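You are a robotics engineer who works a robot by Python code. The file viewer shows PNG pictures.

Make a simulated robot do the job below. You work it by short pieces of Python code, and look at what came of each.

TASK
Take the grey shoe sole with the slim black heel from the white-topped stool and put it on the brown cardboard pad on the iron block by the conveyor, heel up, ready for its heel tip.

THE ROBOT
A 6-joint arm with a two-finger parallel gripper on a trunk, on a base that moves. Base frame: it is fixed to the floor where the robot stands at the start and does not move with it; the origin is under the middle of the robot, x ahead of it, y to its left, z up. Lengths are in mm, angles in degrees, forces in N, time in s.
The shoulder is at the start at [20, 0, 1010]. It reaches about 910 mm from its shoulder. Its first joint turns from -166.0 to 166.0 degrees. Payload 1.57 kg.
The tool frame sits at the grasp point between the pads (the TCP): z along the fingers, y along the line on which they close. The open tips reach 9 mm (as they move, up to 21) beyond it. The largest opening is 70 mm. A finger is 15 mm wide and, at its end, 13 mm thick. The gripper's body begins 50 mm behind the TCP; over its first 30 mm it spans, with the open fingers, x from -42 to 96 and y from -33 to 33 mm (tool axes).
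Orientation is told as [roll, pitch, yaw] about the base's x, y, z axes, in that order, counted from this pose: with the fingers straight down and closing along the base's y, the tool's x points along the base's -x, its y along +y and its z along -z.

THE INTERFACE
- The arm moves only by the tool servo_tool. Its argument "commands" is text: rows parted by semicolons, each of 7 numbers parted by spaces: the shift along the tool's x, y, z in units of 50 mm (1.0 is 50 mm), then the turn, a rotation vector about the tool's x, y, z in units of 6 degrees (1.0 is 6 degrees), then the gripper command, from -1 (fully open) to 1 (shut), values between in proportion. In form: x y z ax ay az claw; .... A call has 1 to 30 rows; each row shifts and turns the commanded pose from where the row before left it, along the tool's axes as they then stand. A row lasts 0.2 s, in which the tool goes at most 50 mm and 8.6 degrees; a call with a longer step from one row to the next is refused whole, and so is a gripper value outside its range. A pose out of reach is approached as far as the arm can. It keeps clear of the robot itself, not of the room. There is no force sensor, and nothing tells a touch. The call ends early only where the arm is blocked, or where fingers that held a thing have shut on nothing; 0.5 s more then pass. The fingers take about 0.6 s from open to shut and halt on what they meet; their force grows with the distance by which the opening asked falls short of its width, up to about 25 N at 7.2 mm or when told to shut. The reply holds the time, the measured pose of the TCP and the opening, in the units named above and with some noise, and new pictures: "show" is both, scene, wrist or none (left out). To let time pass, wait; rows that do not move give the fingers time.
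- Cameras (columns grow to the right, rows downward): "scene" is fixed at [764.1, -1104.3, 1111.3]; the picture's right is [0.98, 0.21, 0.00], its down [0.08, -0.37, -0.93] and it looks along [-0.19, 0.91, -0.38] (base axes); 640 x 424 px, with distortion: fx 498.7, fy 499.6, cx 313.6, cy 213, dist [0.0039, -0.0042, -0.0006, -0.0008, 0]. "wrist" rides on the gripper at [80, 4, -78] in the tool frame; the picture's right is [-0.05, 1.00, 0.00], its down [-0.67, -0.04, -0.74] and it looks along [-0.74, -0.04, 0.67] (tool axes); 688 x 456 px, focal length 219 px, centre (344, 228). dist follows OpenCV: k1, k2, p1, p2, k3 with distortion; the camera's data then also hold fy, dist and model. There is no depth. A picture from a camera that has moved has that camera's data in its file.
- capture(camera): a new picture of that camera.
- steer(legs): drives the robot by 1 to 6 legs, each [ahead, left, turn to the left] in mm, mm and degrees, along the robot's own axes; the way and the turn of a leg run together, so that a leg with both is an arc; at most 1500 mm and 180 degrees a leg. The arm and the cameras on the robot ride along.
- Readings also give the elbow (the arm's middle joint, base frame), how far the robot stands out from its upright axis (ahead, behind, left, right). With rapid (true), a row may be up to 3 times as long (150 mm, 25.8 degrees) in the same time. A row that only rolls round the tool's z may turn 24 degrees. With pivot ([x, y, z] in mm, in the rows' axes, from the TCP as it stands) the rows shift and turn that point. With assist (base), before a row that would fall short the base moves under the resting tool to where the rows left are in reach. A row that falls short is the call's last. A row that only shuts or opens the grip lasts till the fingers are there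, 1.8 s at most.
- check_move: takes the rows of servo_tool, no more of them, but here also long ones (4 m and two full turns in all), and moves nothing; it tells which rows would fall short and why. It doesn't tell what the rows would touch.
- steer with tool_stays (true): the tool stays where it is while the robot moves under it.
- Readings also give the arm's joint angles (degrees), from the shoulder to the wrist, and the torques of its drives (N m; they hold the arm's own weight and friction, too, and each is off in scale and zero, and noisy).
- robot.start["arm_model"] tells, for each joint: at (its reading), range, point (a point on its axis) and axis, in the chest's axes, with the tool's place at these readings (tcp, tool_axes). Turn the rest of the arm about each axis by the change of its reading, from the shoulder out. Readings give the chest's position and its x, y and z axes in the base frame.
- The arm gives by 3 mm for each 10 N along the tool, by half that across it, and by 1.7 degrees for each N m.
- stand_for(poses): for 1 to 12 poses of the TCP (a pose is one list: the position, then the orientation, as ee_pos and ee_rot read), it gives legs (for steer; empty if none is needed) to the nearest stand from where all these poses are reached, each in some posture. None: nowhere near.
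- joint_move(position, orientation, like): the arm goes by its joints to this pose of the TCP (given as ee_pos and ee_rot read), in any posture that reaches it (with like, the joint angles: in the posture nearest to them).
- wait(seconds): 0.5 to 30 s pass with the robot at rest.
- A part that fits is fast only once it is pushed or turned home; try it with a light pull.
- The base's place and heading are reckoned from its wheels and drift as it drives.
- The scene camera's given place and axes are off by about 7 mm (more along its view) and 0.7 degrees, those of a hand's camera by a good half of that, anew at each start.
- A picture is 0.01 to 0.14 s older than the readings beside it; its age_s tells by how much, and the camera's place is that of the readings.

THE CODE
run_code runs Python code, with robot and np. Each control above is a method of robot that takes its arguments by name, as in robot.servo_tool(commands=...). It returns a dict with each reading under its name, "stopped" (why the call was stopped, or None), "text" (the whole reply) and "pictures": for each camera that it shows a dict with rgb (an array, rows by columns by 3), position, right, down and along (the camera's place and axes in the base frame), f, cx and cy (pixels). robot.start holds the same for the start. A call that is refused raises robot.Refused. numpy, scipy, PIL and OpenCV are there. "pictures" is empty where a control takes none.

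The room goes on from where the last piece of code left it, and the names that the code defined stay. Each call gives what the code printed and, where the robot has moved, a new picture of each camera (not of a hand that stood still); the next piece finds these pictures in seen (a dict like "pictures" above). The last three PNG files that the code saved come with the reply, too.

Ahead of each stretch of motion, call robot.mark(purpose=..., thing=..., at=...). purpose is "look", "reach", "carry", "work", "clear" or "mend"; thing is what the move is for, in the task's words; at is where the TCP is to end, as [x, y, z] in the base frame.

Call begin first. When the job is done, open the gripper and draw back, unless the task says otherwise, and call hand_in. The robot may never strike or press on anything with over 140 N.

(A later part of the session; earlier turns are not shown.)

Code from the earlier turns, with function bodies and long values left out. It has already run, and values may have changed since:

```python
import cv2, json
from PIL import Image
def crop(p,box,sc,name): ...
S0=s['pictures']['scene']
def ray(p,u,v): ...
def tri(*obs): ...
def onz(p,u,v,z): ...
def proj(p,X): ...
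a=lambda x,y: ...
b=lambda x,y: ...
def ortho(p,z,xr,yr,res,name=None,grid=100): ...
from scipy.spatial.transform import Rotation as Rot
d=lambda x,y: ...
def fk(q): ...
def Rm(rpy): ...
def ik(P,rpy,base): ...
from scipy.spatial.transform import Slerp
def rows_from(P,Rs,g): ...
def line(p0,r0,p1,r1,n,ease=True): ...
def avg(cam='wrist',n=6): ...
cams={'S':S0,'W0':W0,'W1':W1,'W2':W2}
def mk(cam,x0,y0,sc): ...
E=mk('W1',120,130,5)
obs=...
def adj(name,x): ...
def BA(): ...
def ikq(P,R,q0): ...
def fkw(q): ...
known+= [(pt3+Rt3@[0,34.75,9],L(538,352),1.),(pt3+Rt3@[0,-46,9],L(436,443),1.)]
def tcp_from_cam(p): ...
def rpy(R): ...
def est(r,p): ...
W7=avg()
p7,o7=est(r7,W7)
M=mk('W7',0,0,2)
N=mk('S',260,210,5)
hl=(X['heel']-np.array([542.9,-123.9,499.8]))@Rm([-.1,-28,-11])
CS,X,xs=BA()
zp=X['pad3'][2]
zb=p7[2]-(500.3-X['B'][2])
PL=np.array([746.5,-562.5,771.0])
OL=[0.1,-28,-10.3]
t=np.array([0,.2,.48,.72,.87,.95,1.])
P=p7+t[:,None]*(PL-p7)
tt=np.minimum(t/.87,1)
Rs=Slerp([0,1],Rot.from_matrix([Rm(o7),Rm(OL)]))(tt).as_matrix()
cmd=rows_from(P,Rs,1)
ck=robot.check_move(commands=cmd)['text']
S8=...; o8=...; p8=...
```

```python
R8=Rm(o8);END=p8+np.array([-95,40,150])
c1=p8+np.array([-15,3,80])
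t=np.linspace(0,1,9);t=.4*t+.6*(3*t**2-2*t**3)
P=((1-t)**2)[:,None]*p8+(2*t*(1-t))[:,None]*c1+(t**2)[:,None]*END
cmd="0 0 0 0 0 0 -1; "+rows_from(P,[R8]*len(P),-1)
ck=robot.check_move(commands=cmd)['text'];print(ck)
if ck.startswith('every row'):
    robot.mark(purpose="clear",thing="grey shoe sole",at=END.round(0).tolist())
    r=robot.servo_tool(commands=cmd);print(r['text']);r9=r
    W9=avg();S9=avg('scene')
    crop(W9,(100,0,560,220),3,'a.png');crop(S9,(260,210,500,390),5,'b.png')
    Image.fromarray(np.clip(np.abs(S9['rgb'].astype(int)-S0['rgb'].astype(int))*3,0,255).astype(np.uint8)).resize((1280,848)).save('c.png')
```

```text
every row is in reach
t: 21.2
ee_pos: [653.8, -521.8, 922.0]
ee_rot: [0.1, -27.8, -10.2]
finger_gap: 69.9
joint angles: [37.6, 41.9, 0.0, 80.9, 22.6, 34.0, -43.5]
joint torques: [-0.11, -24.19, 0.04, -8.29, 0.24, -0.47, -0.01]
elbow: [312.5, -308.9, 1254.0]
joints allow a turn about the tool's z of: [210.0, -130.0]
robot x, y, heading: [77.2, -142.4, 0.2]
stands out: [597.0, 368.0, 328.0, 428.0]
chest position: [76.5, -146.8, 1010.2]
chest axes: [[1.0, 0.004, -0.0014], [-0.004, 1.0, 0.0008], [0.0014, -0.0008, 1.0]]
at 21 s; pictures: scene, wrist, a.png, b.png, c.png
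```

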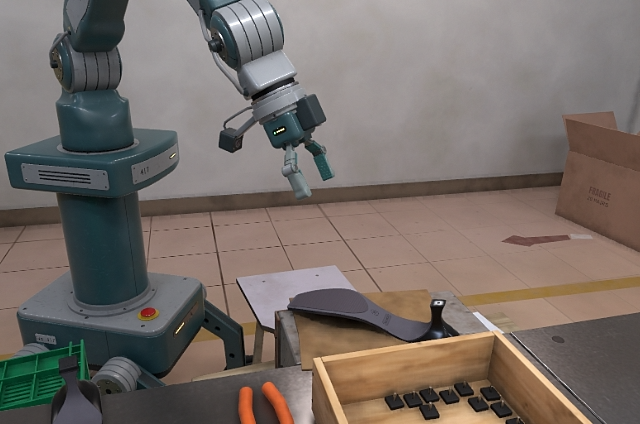

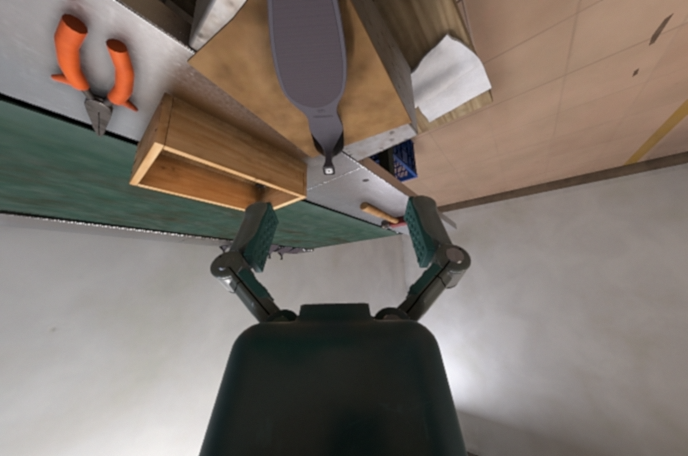

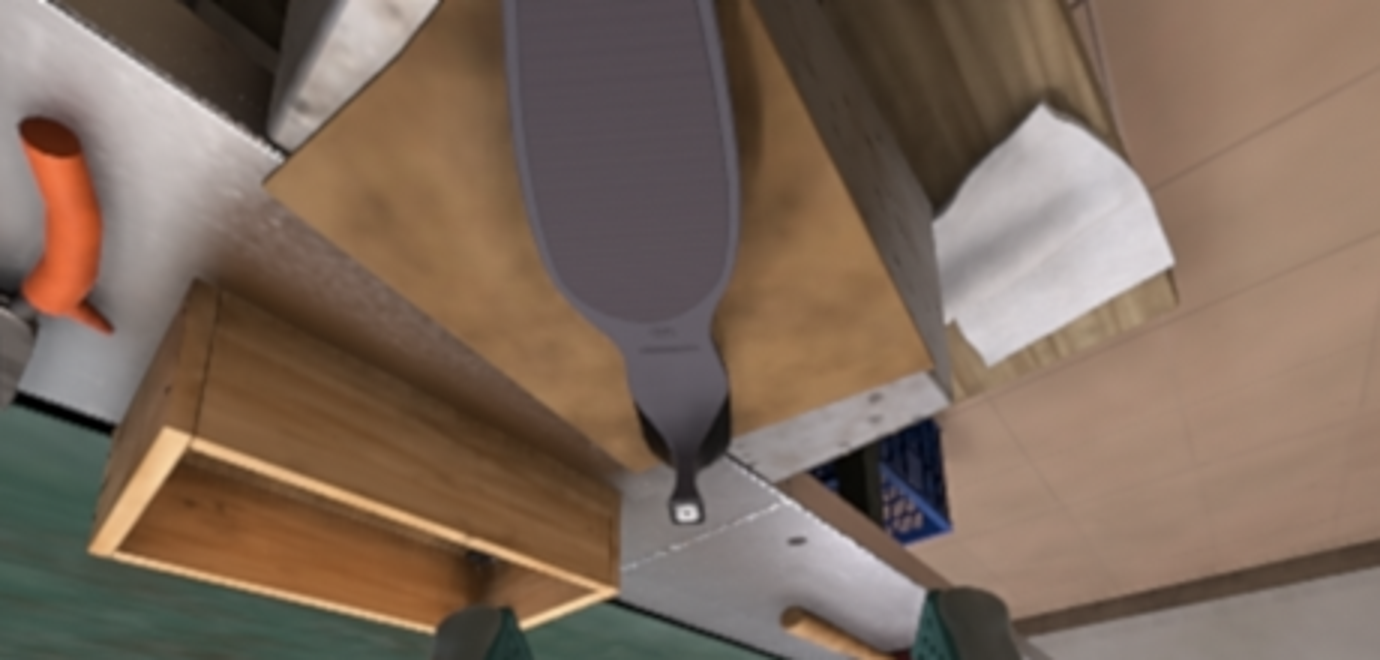

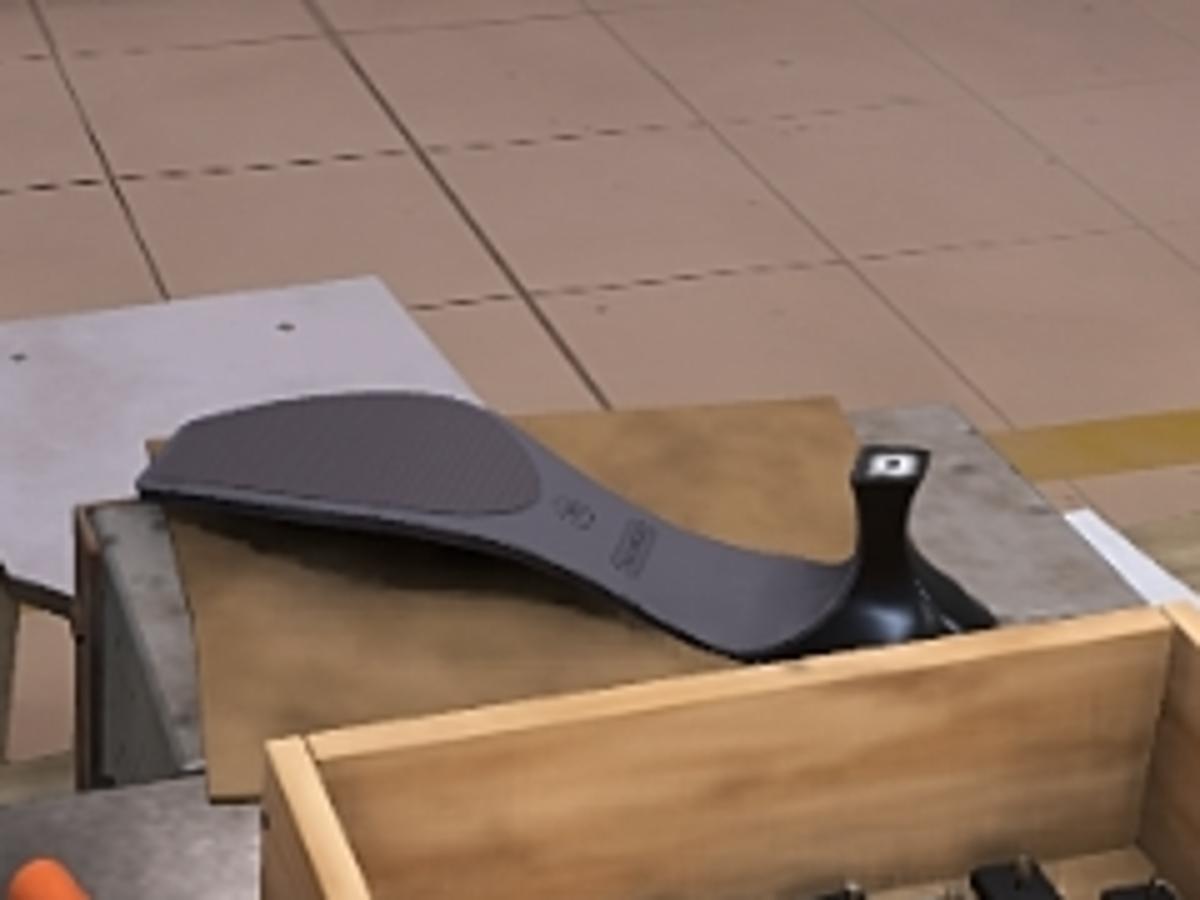

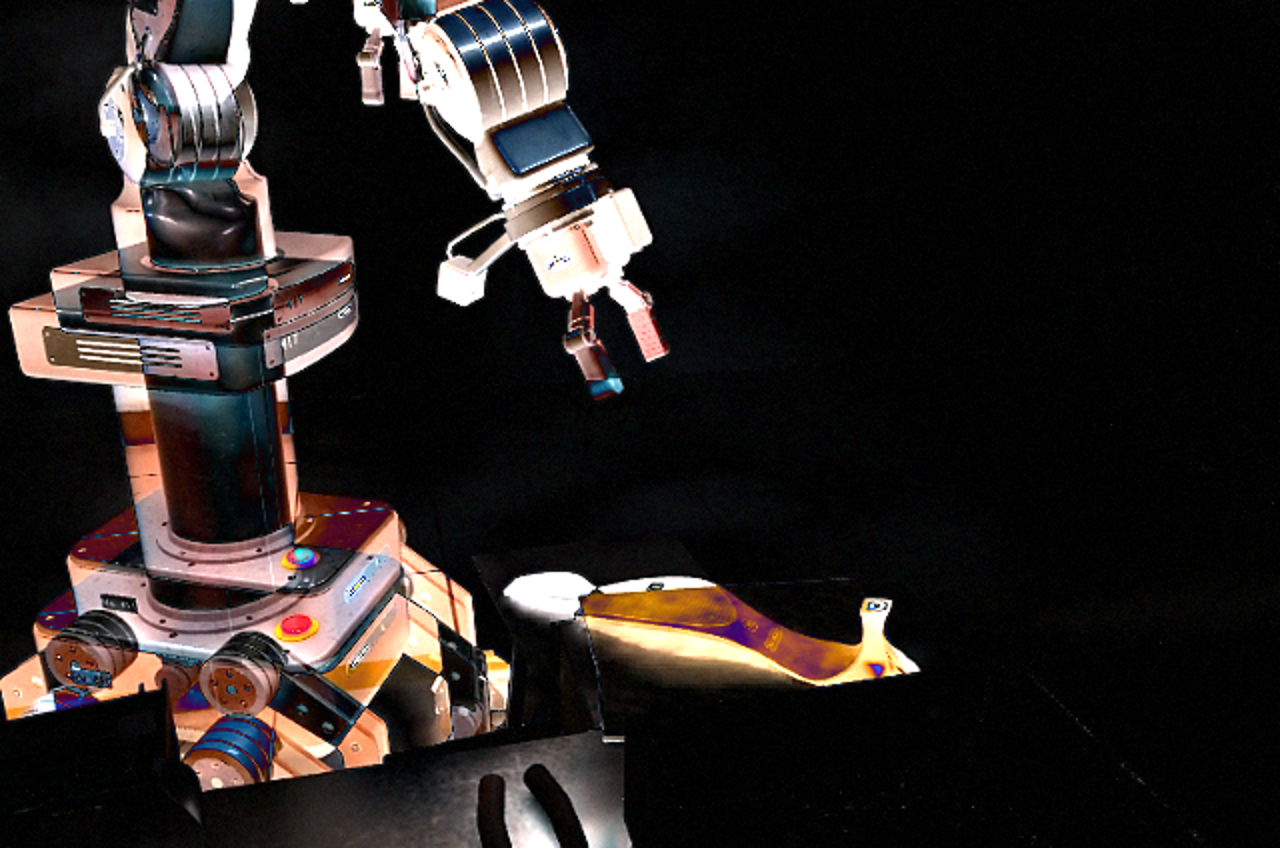

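```python
robot.wait(seconds=2)
S10=avg('scene');W10=avg()
def flow(a,b,pts):
    g=lambda p:cv2.cvtColor(p['rgb'],cv2.COLOR_RGB2GRAY);p=np.float32(pts).reshape(-1,1,2)
    q,st,_=cv2.calcOpticalFlowPyrLK(g(a),g(b),p,None,winSize=(11,11),maxLevel=1);return (q-p).reshape(-1,2).round(2).tolist()
pts=[N(888,463)[1:],N(140,492)[1:],N(834,398)[1:],N(210,800)[1:]]
print('8-9',flow(S8,S9,pts));print('9-10',flow(S9,S10,pts));print('wrist',flow(W9,W10,[(328,170),(188,61),(410,123)]))
crop(S10,(260,210,500,390),5,'b.png')
```

```text
8-9 [[-0.2199999988079071, 0.20000000298023224], [-0.33000001311302185, 0.18000000715255737], [-0.5199999809265137, 0.2800000011920929], [-26.350000381469727, 40.72999954223633]]
9-10 [[0.0, -0.0], [0.0, -0.0], [-0.019999999552965164, -0.0], [0.0, 0.0]]
wrist [[-0.029999999329447746, -0.03999999910593033], [0.03999999910593033, 0.1899999976158142], [-0.11999999731779099, 0.05000000074505806]]
at 23 s; pictures: scene, wrist, b.png
```

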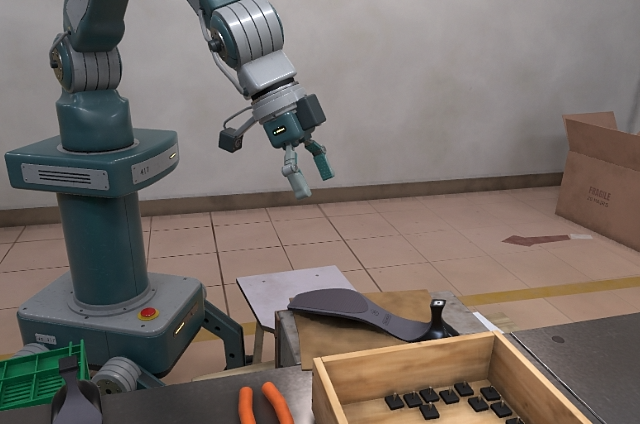

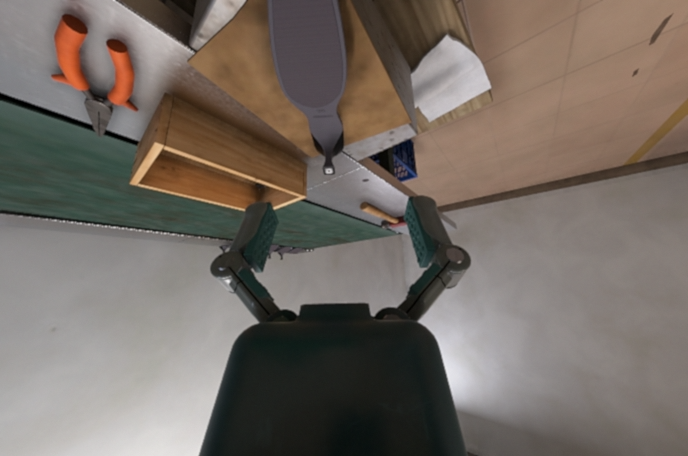

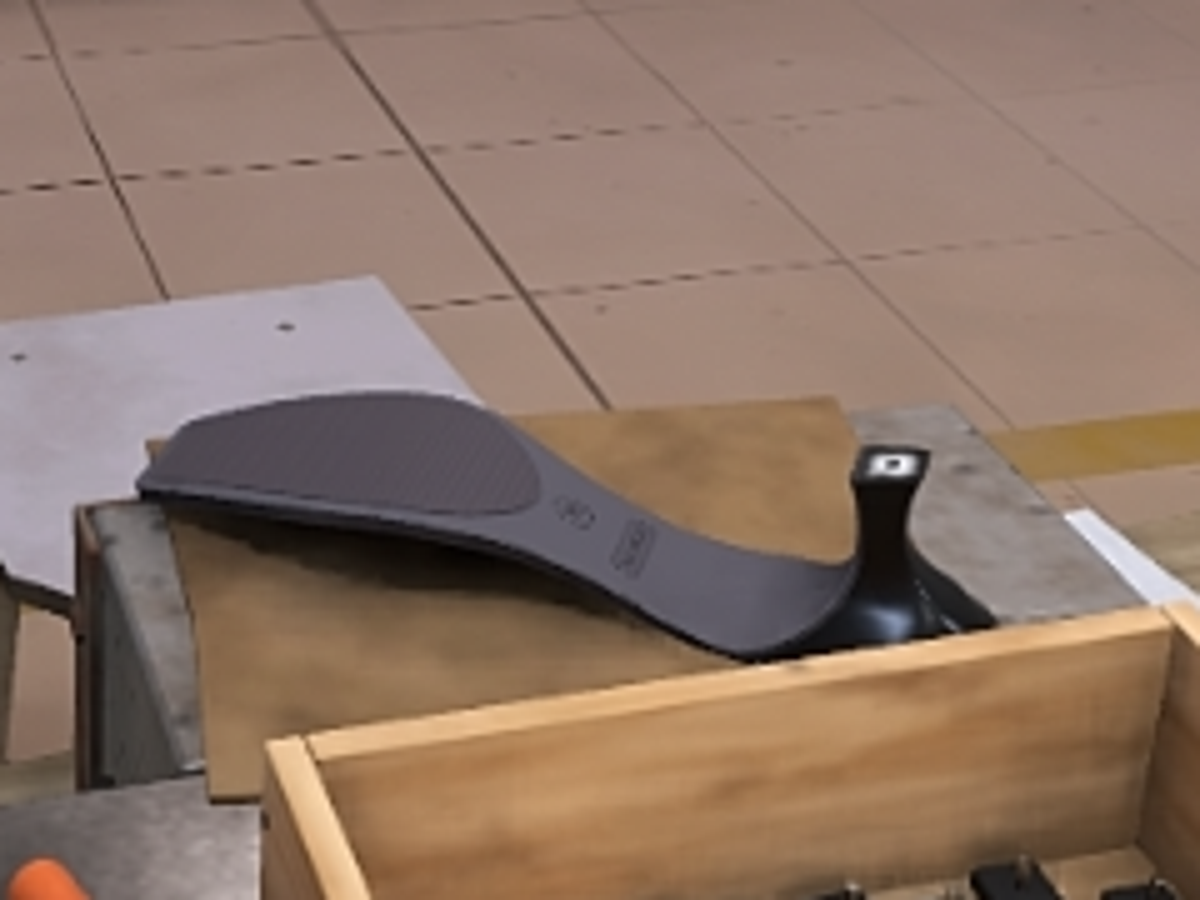

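Request:
hand_in()

```text
Handed in.
```

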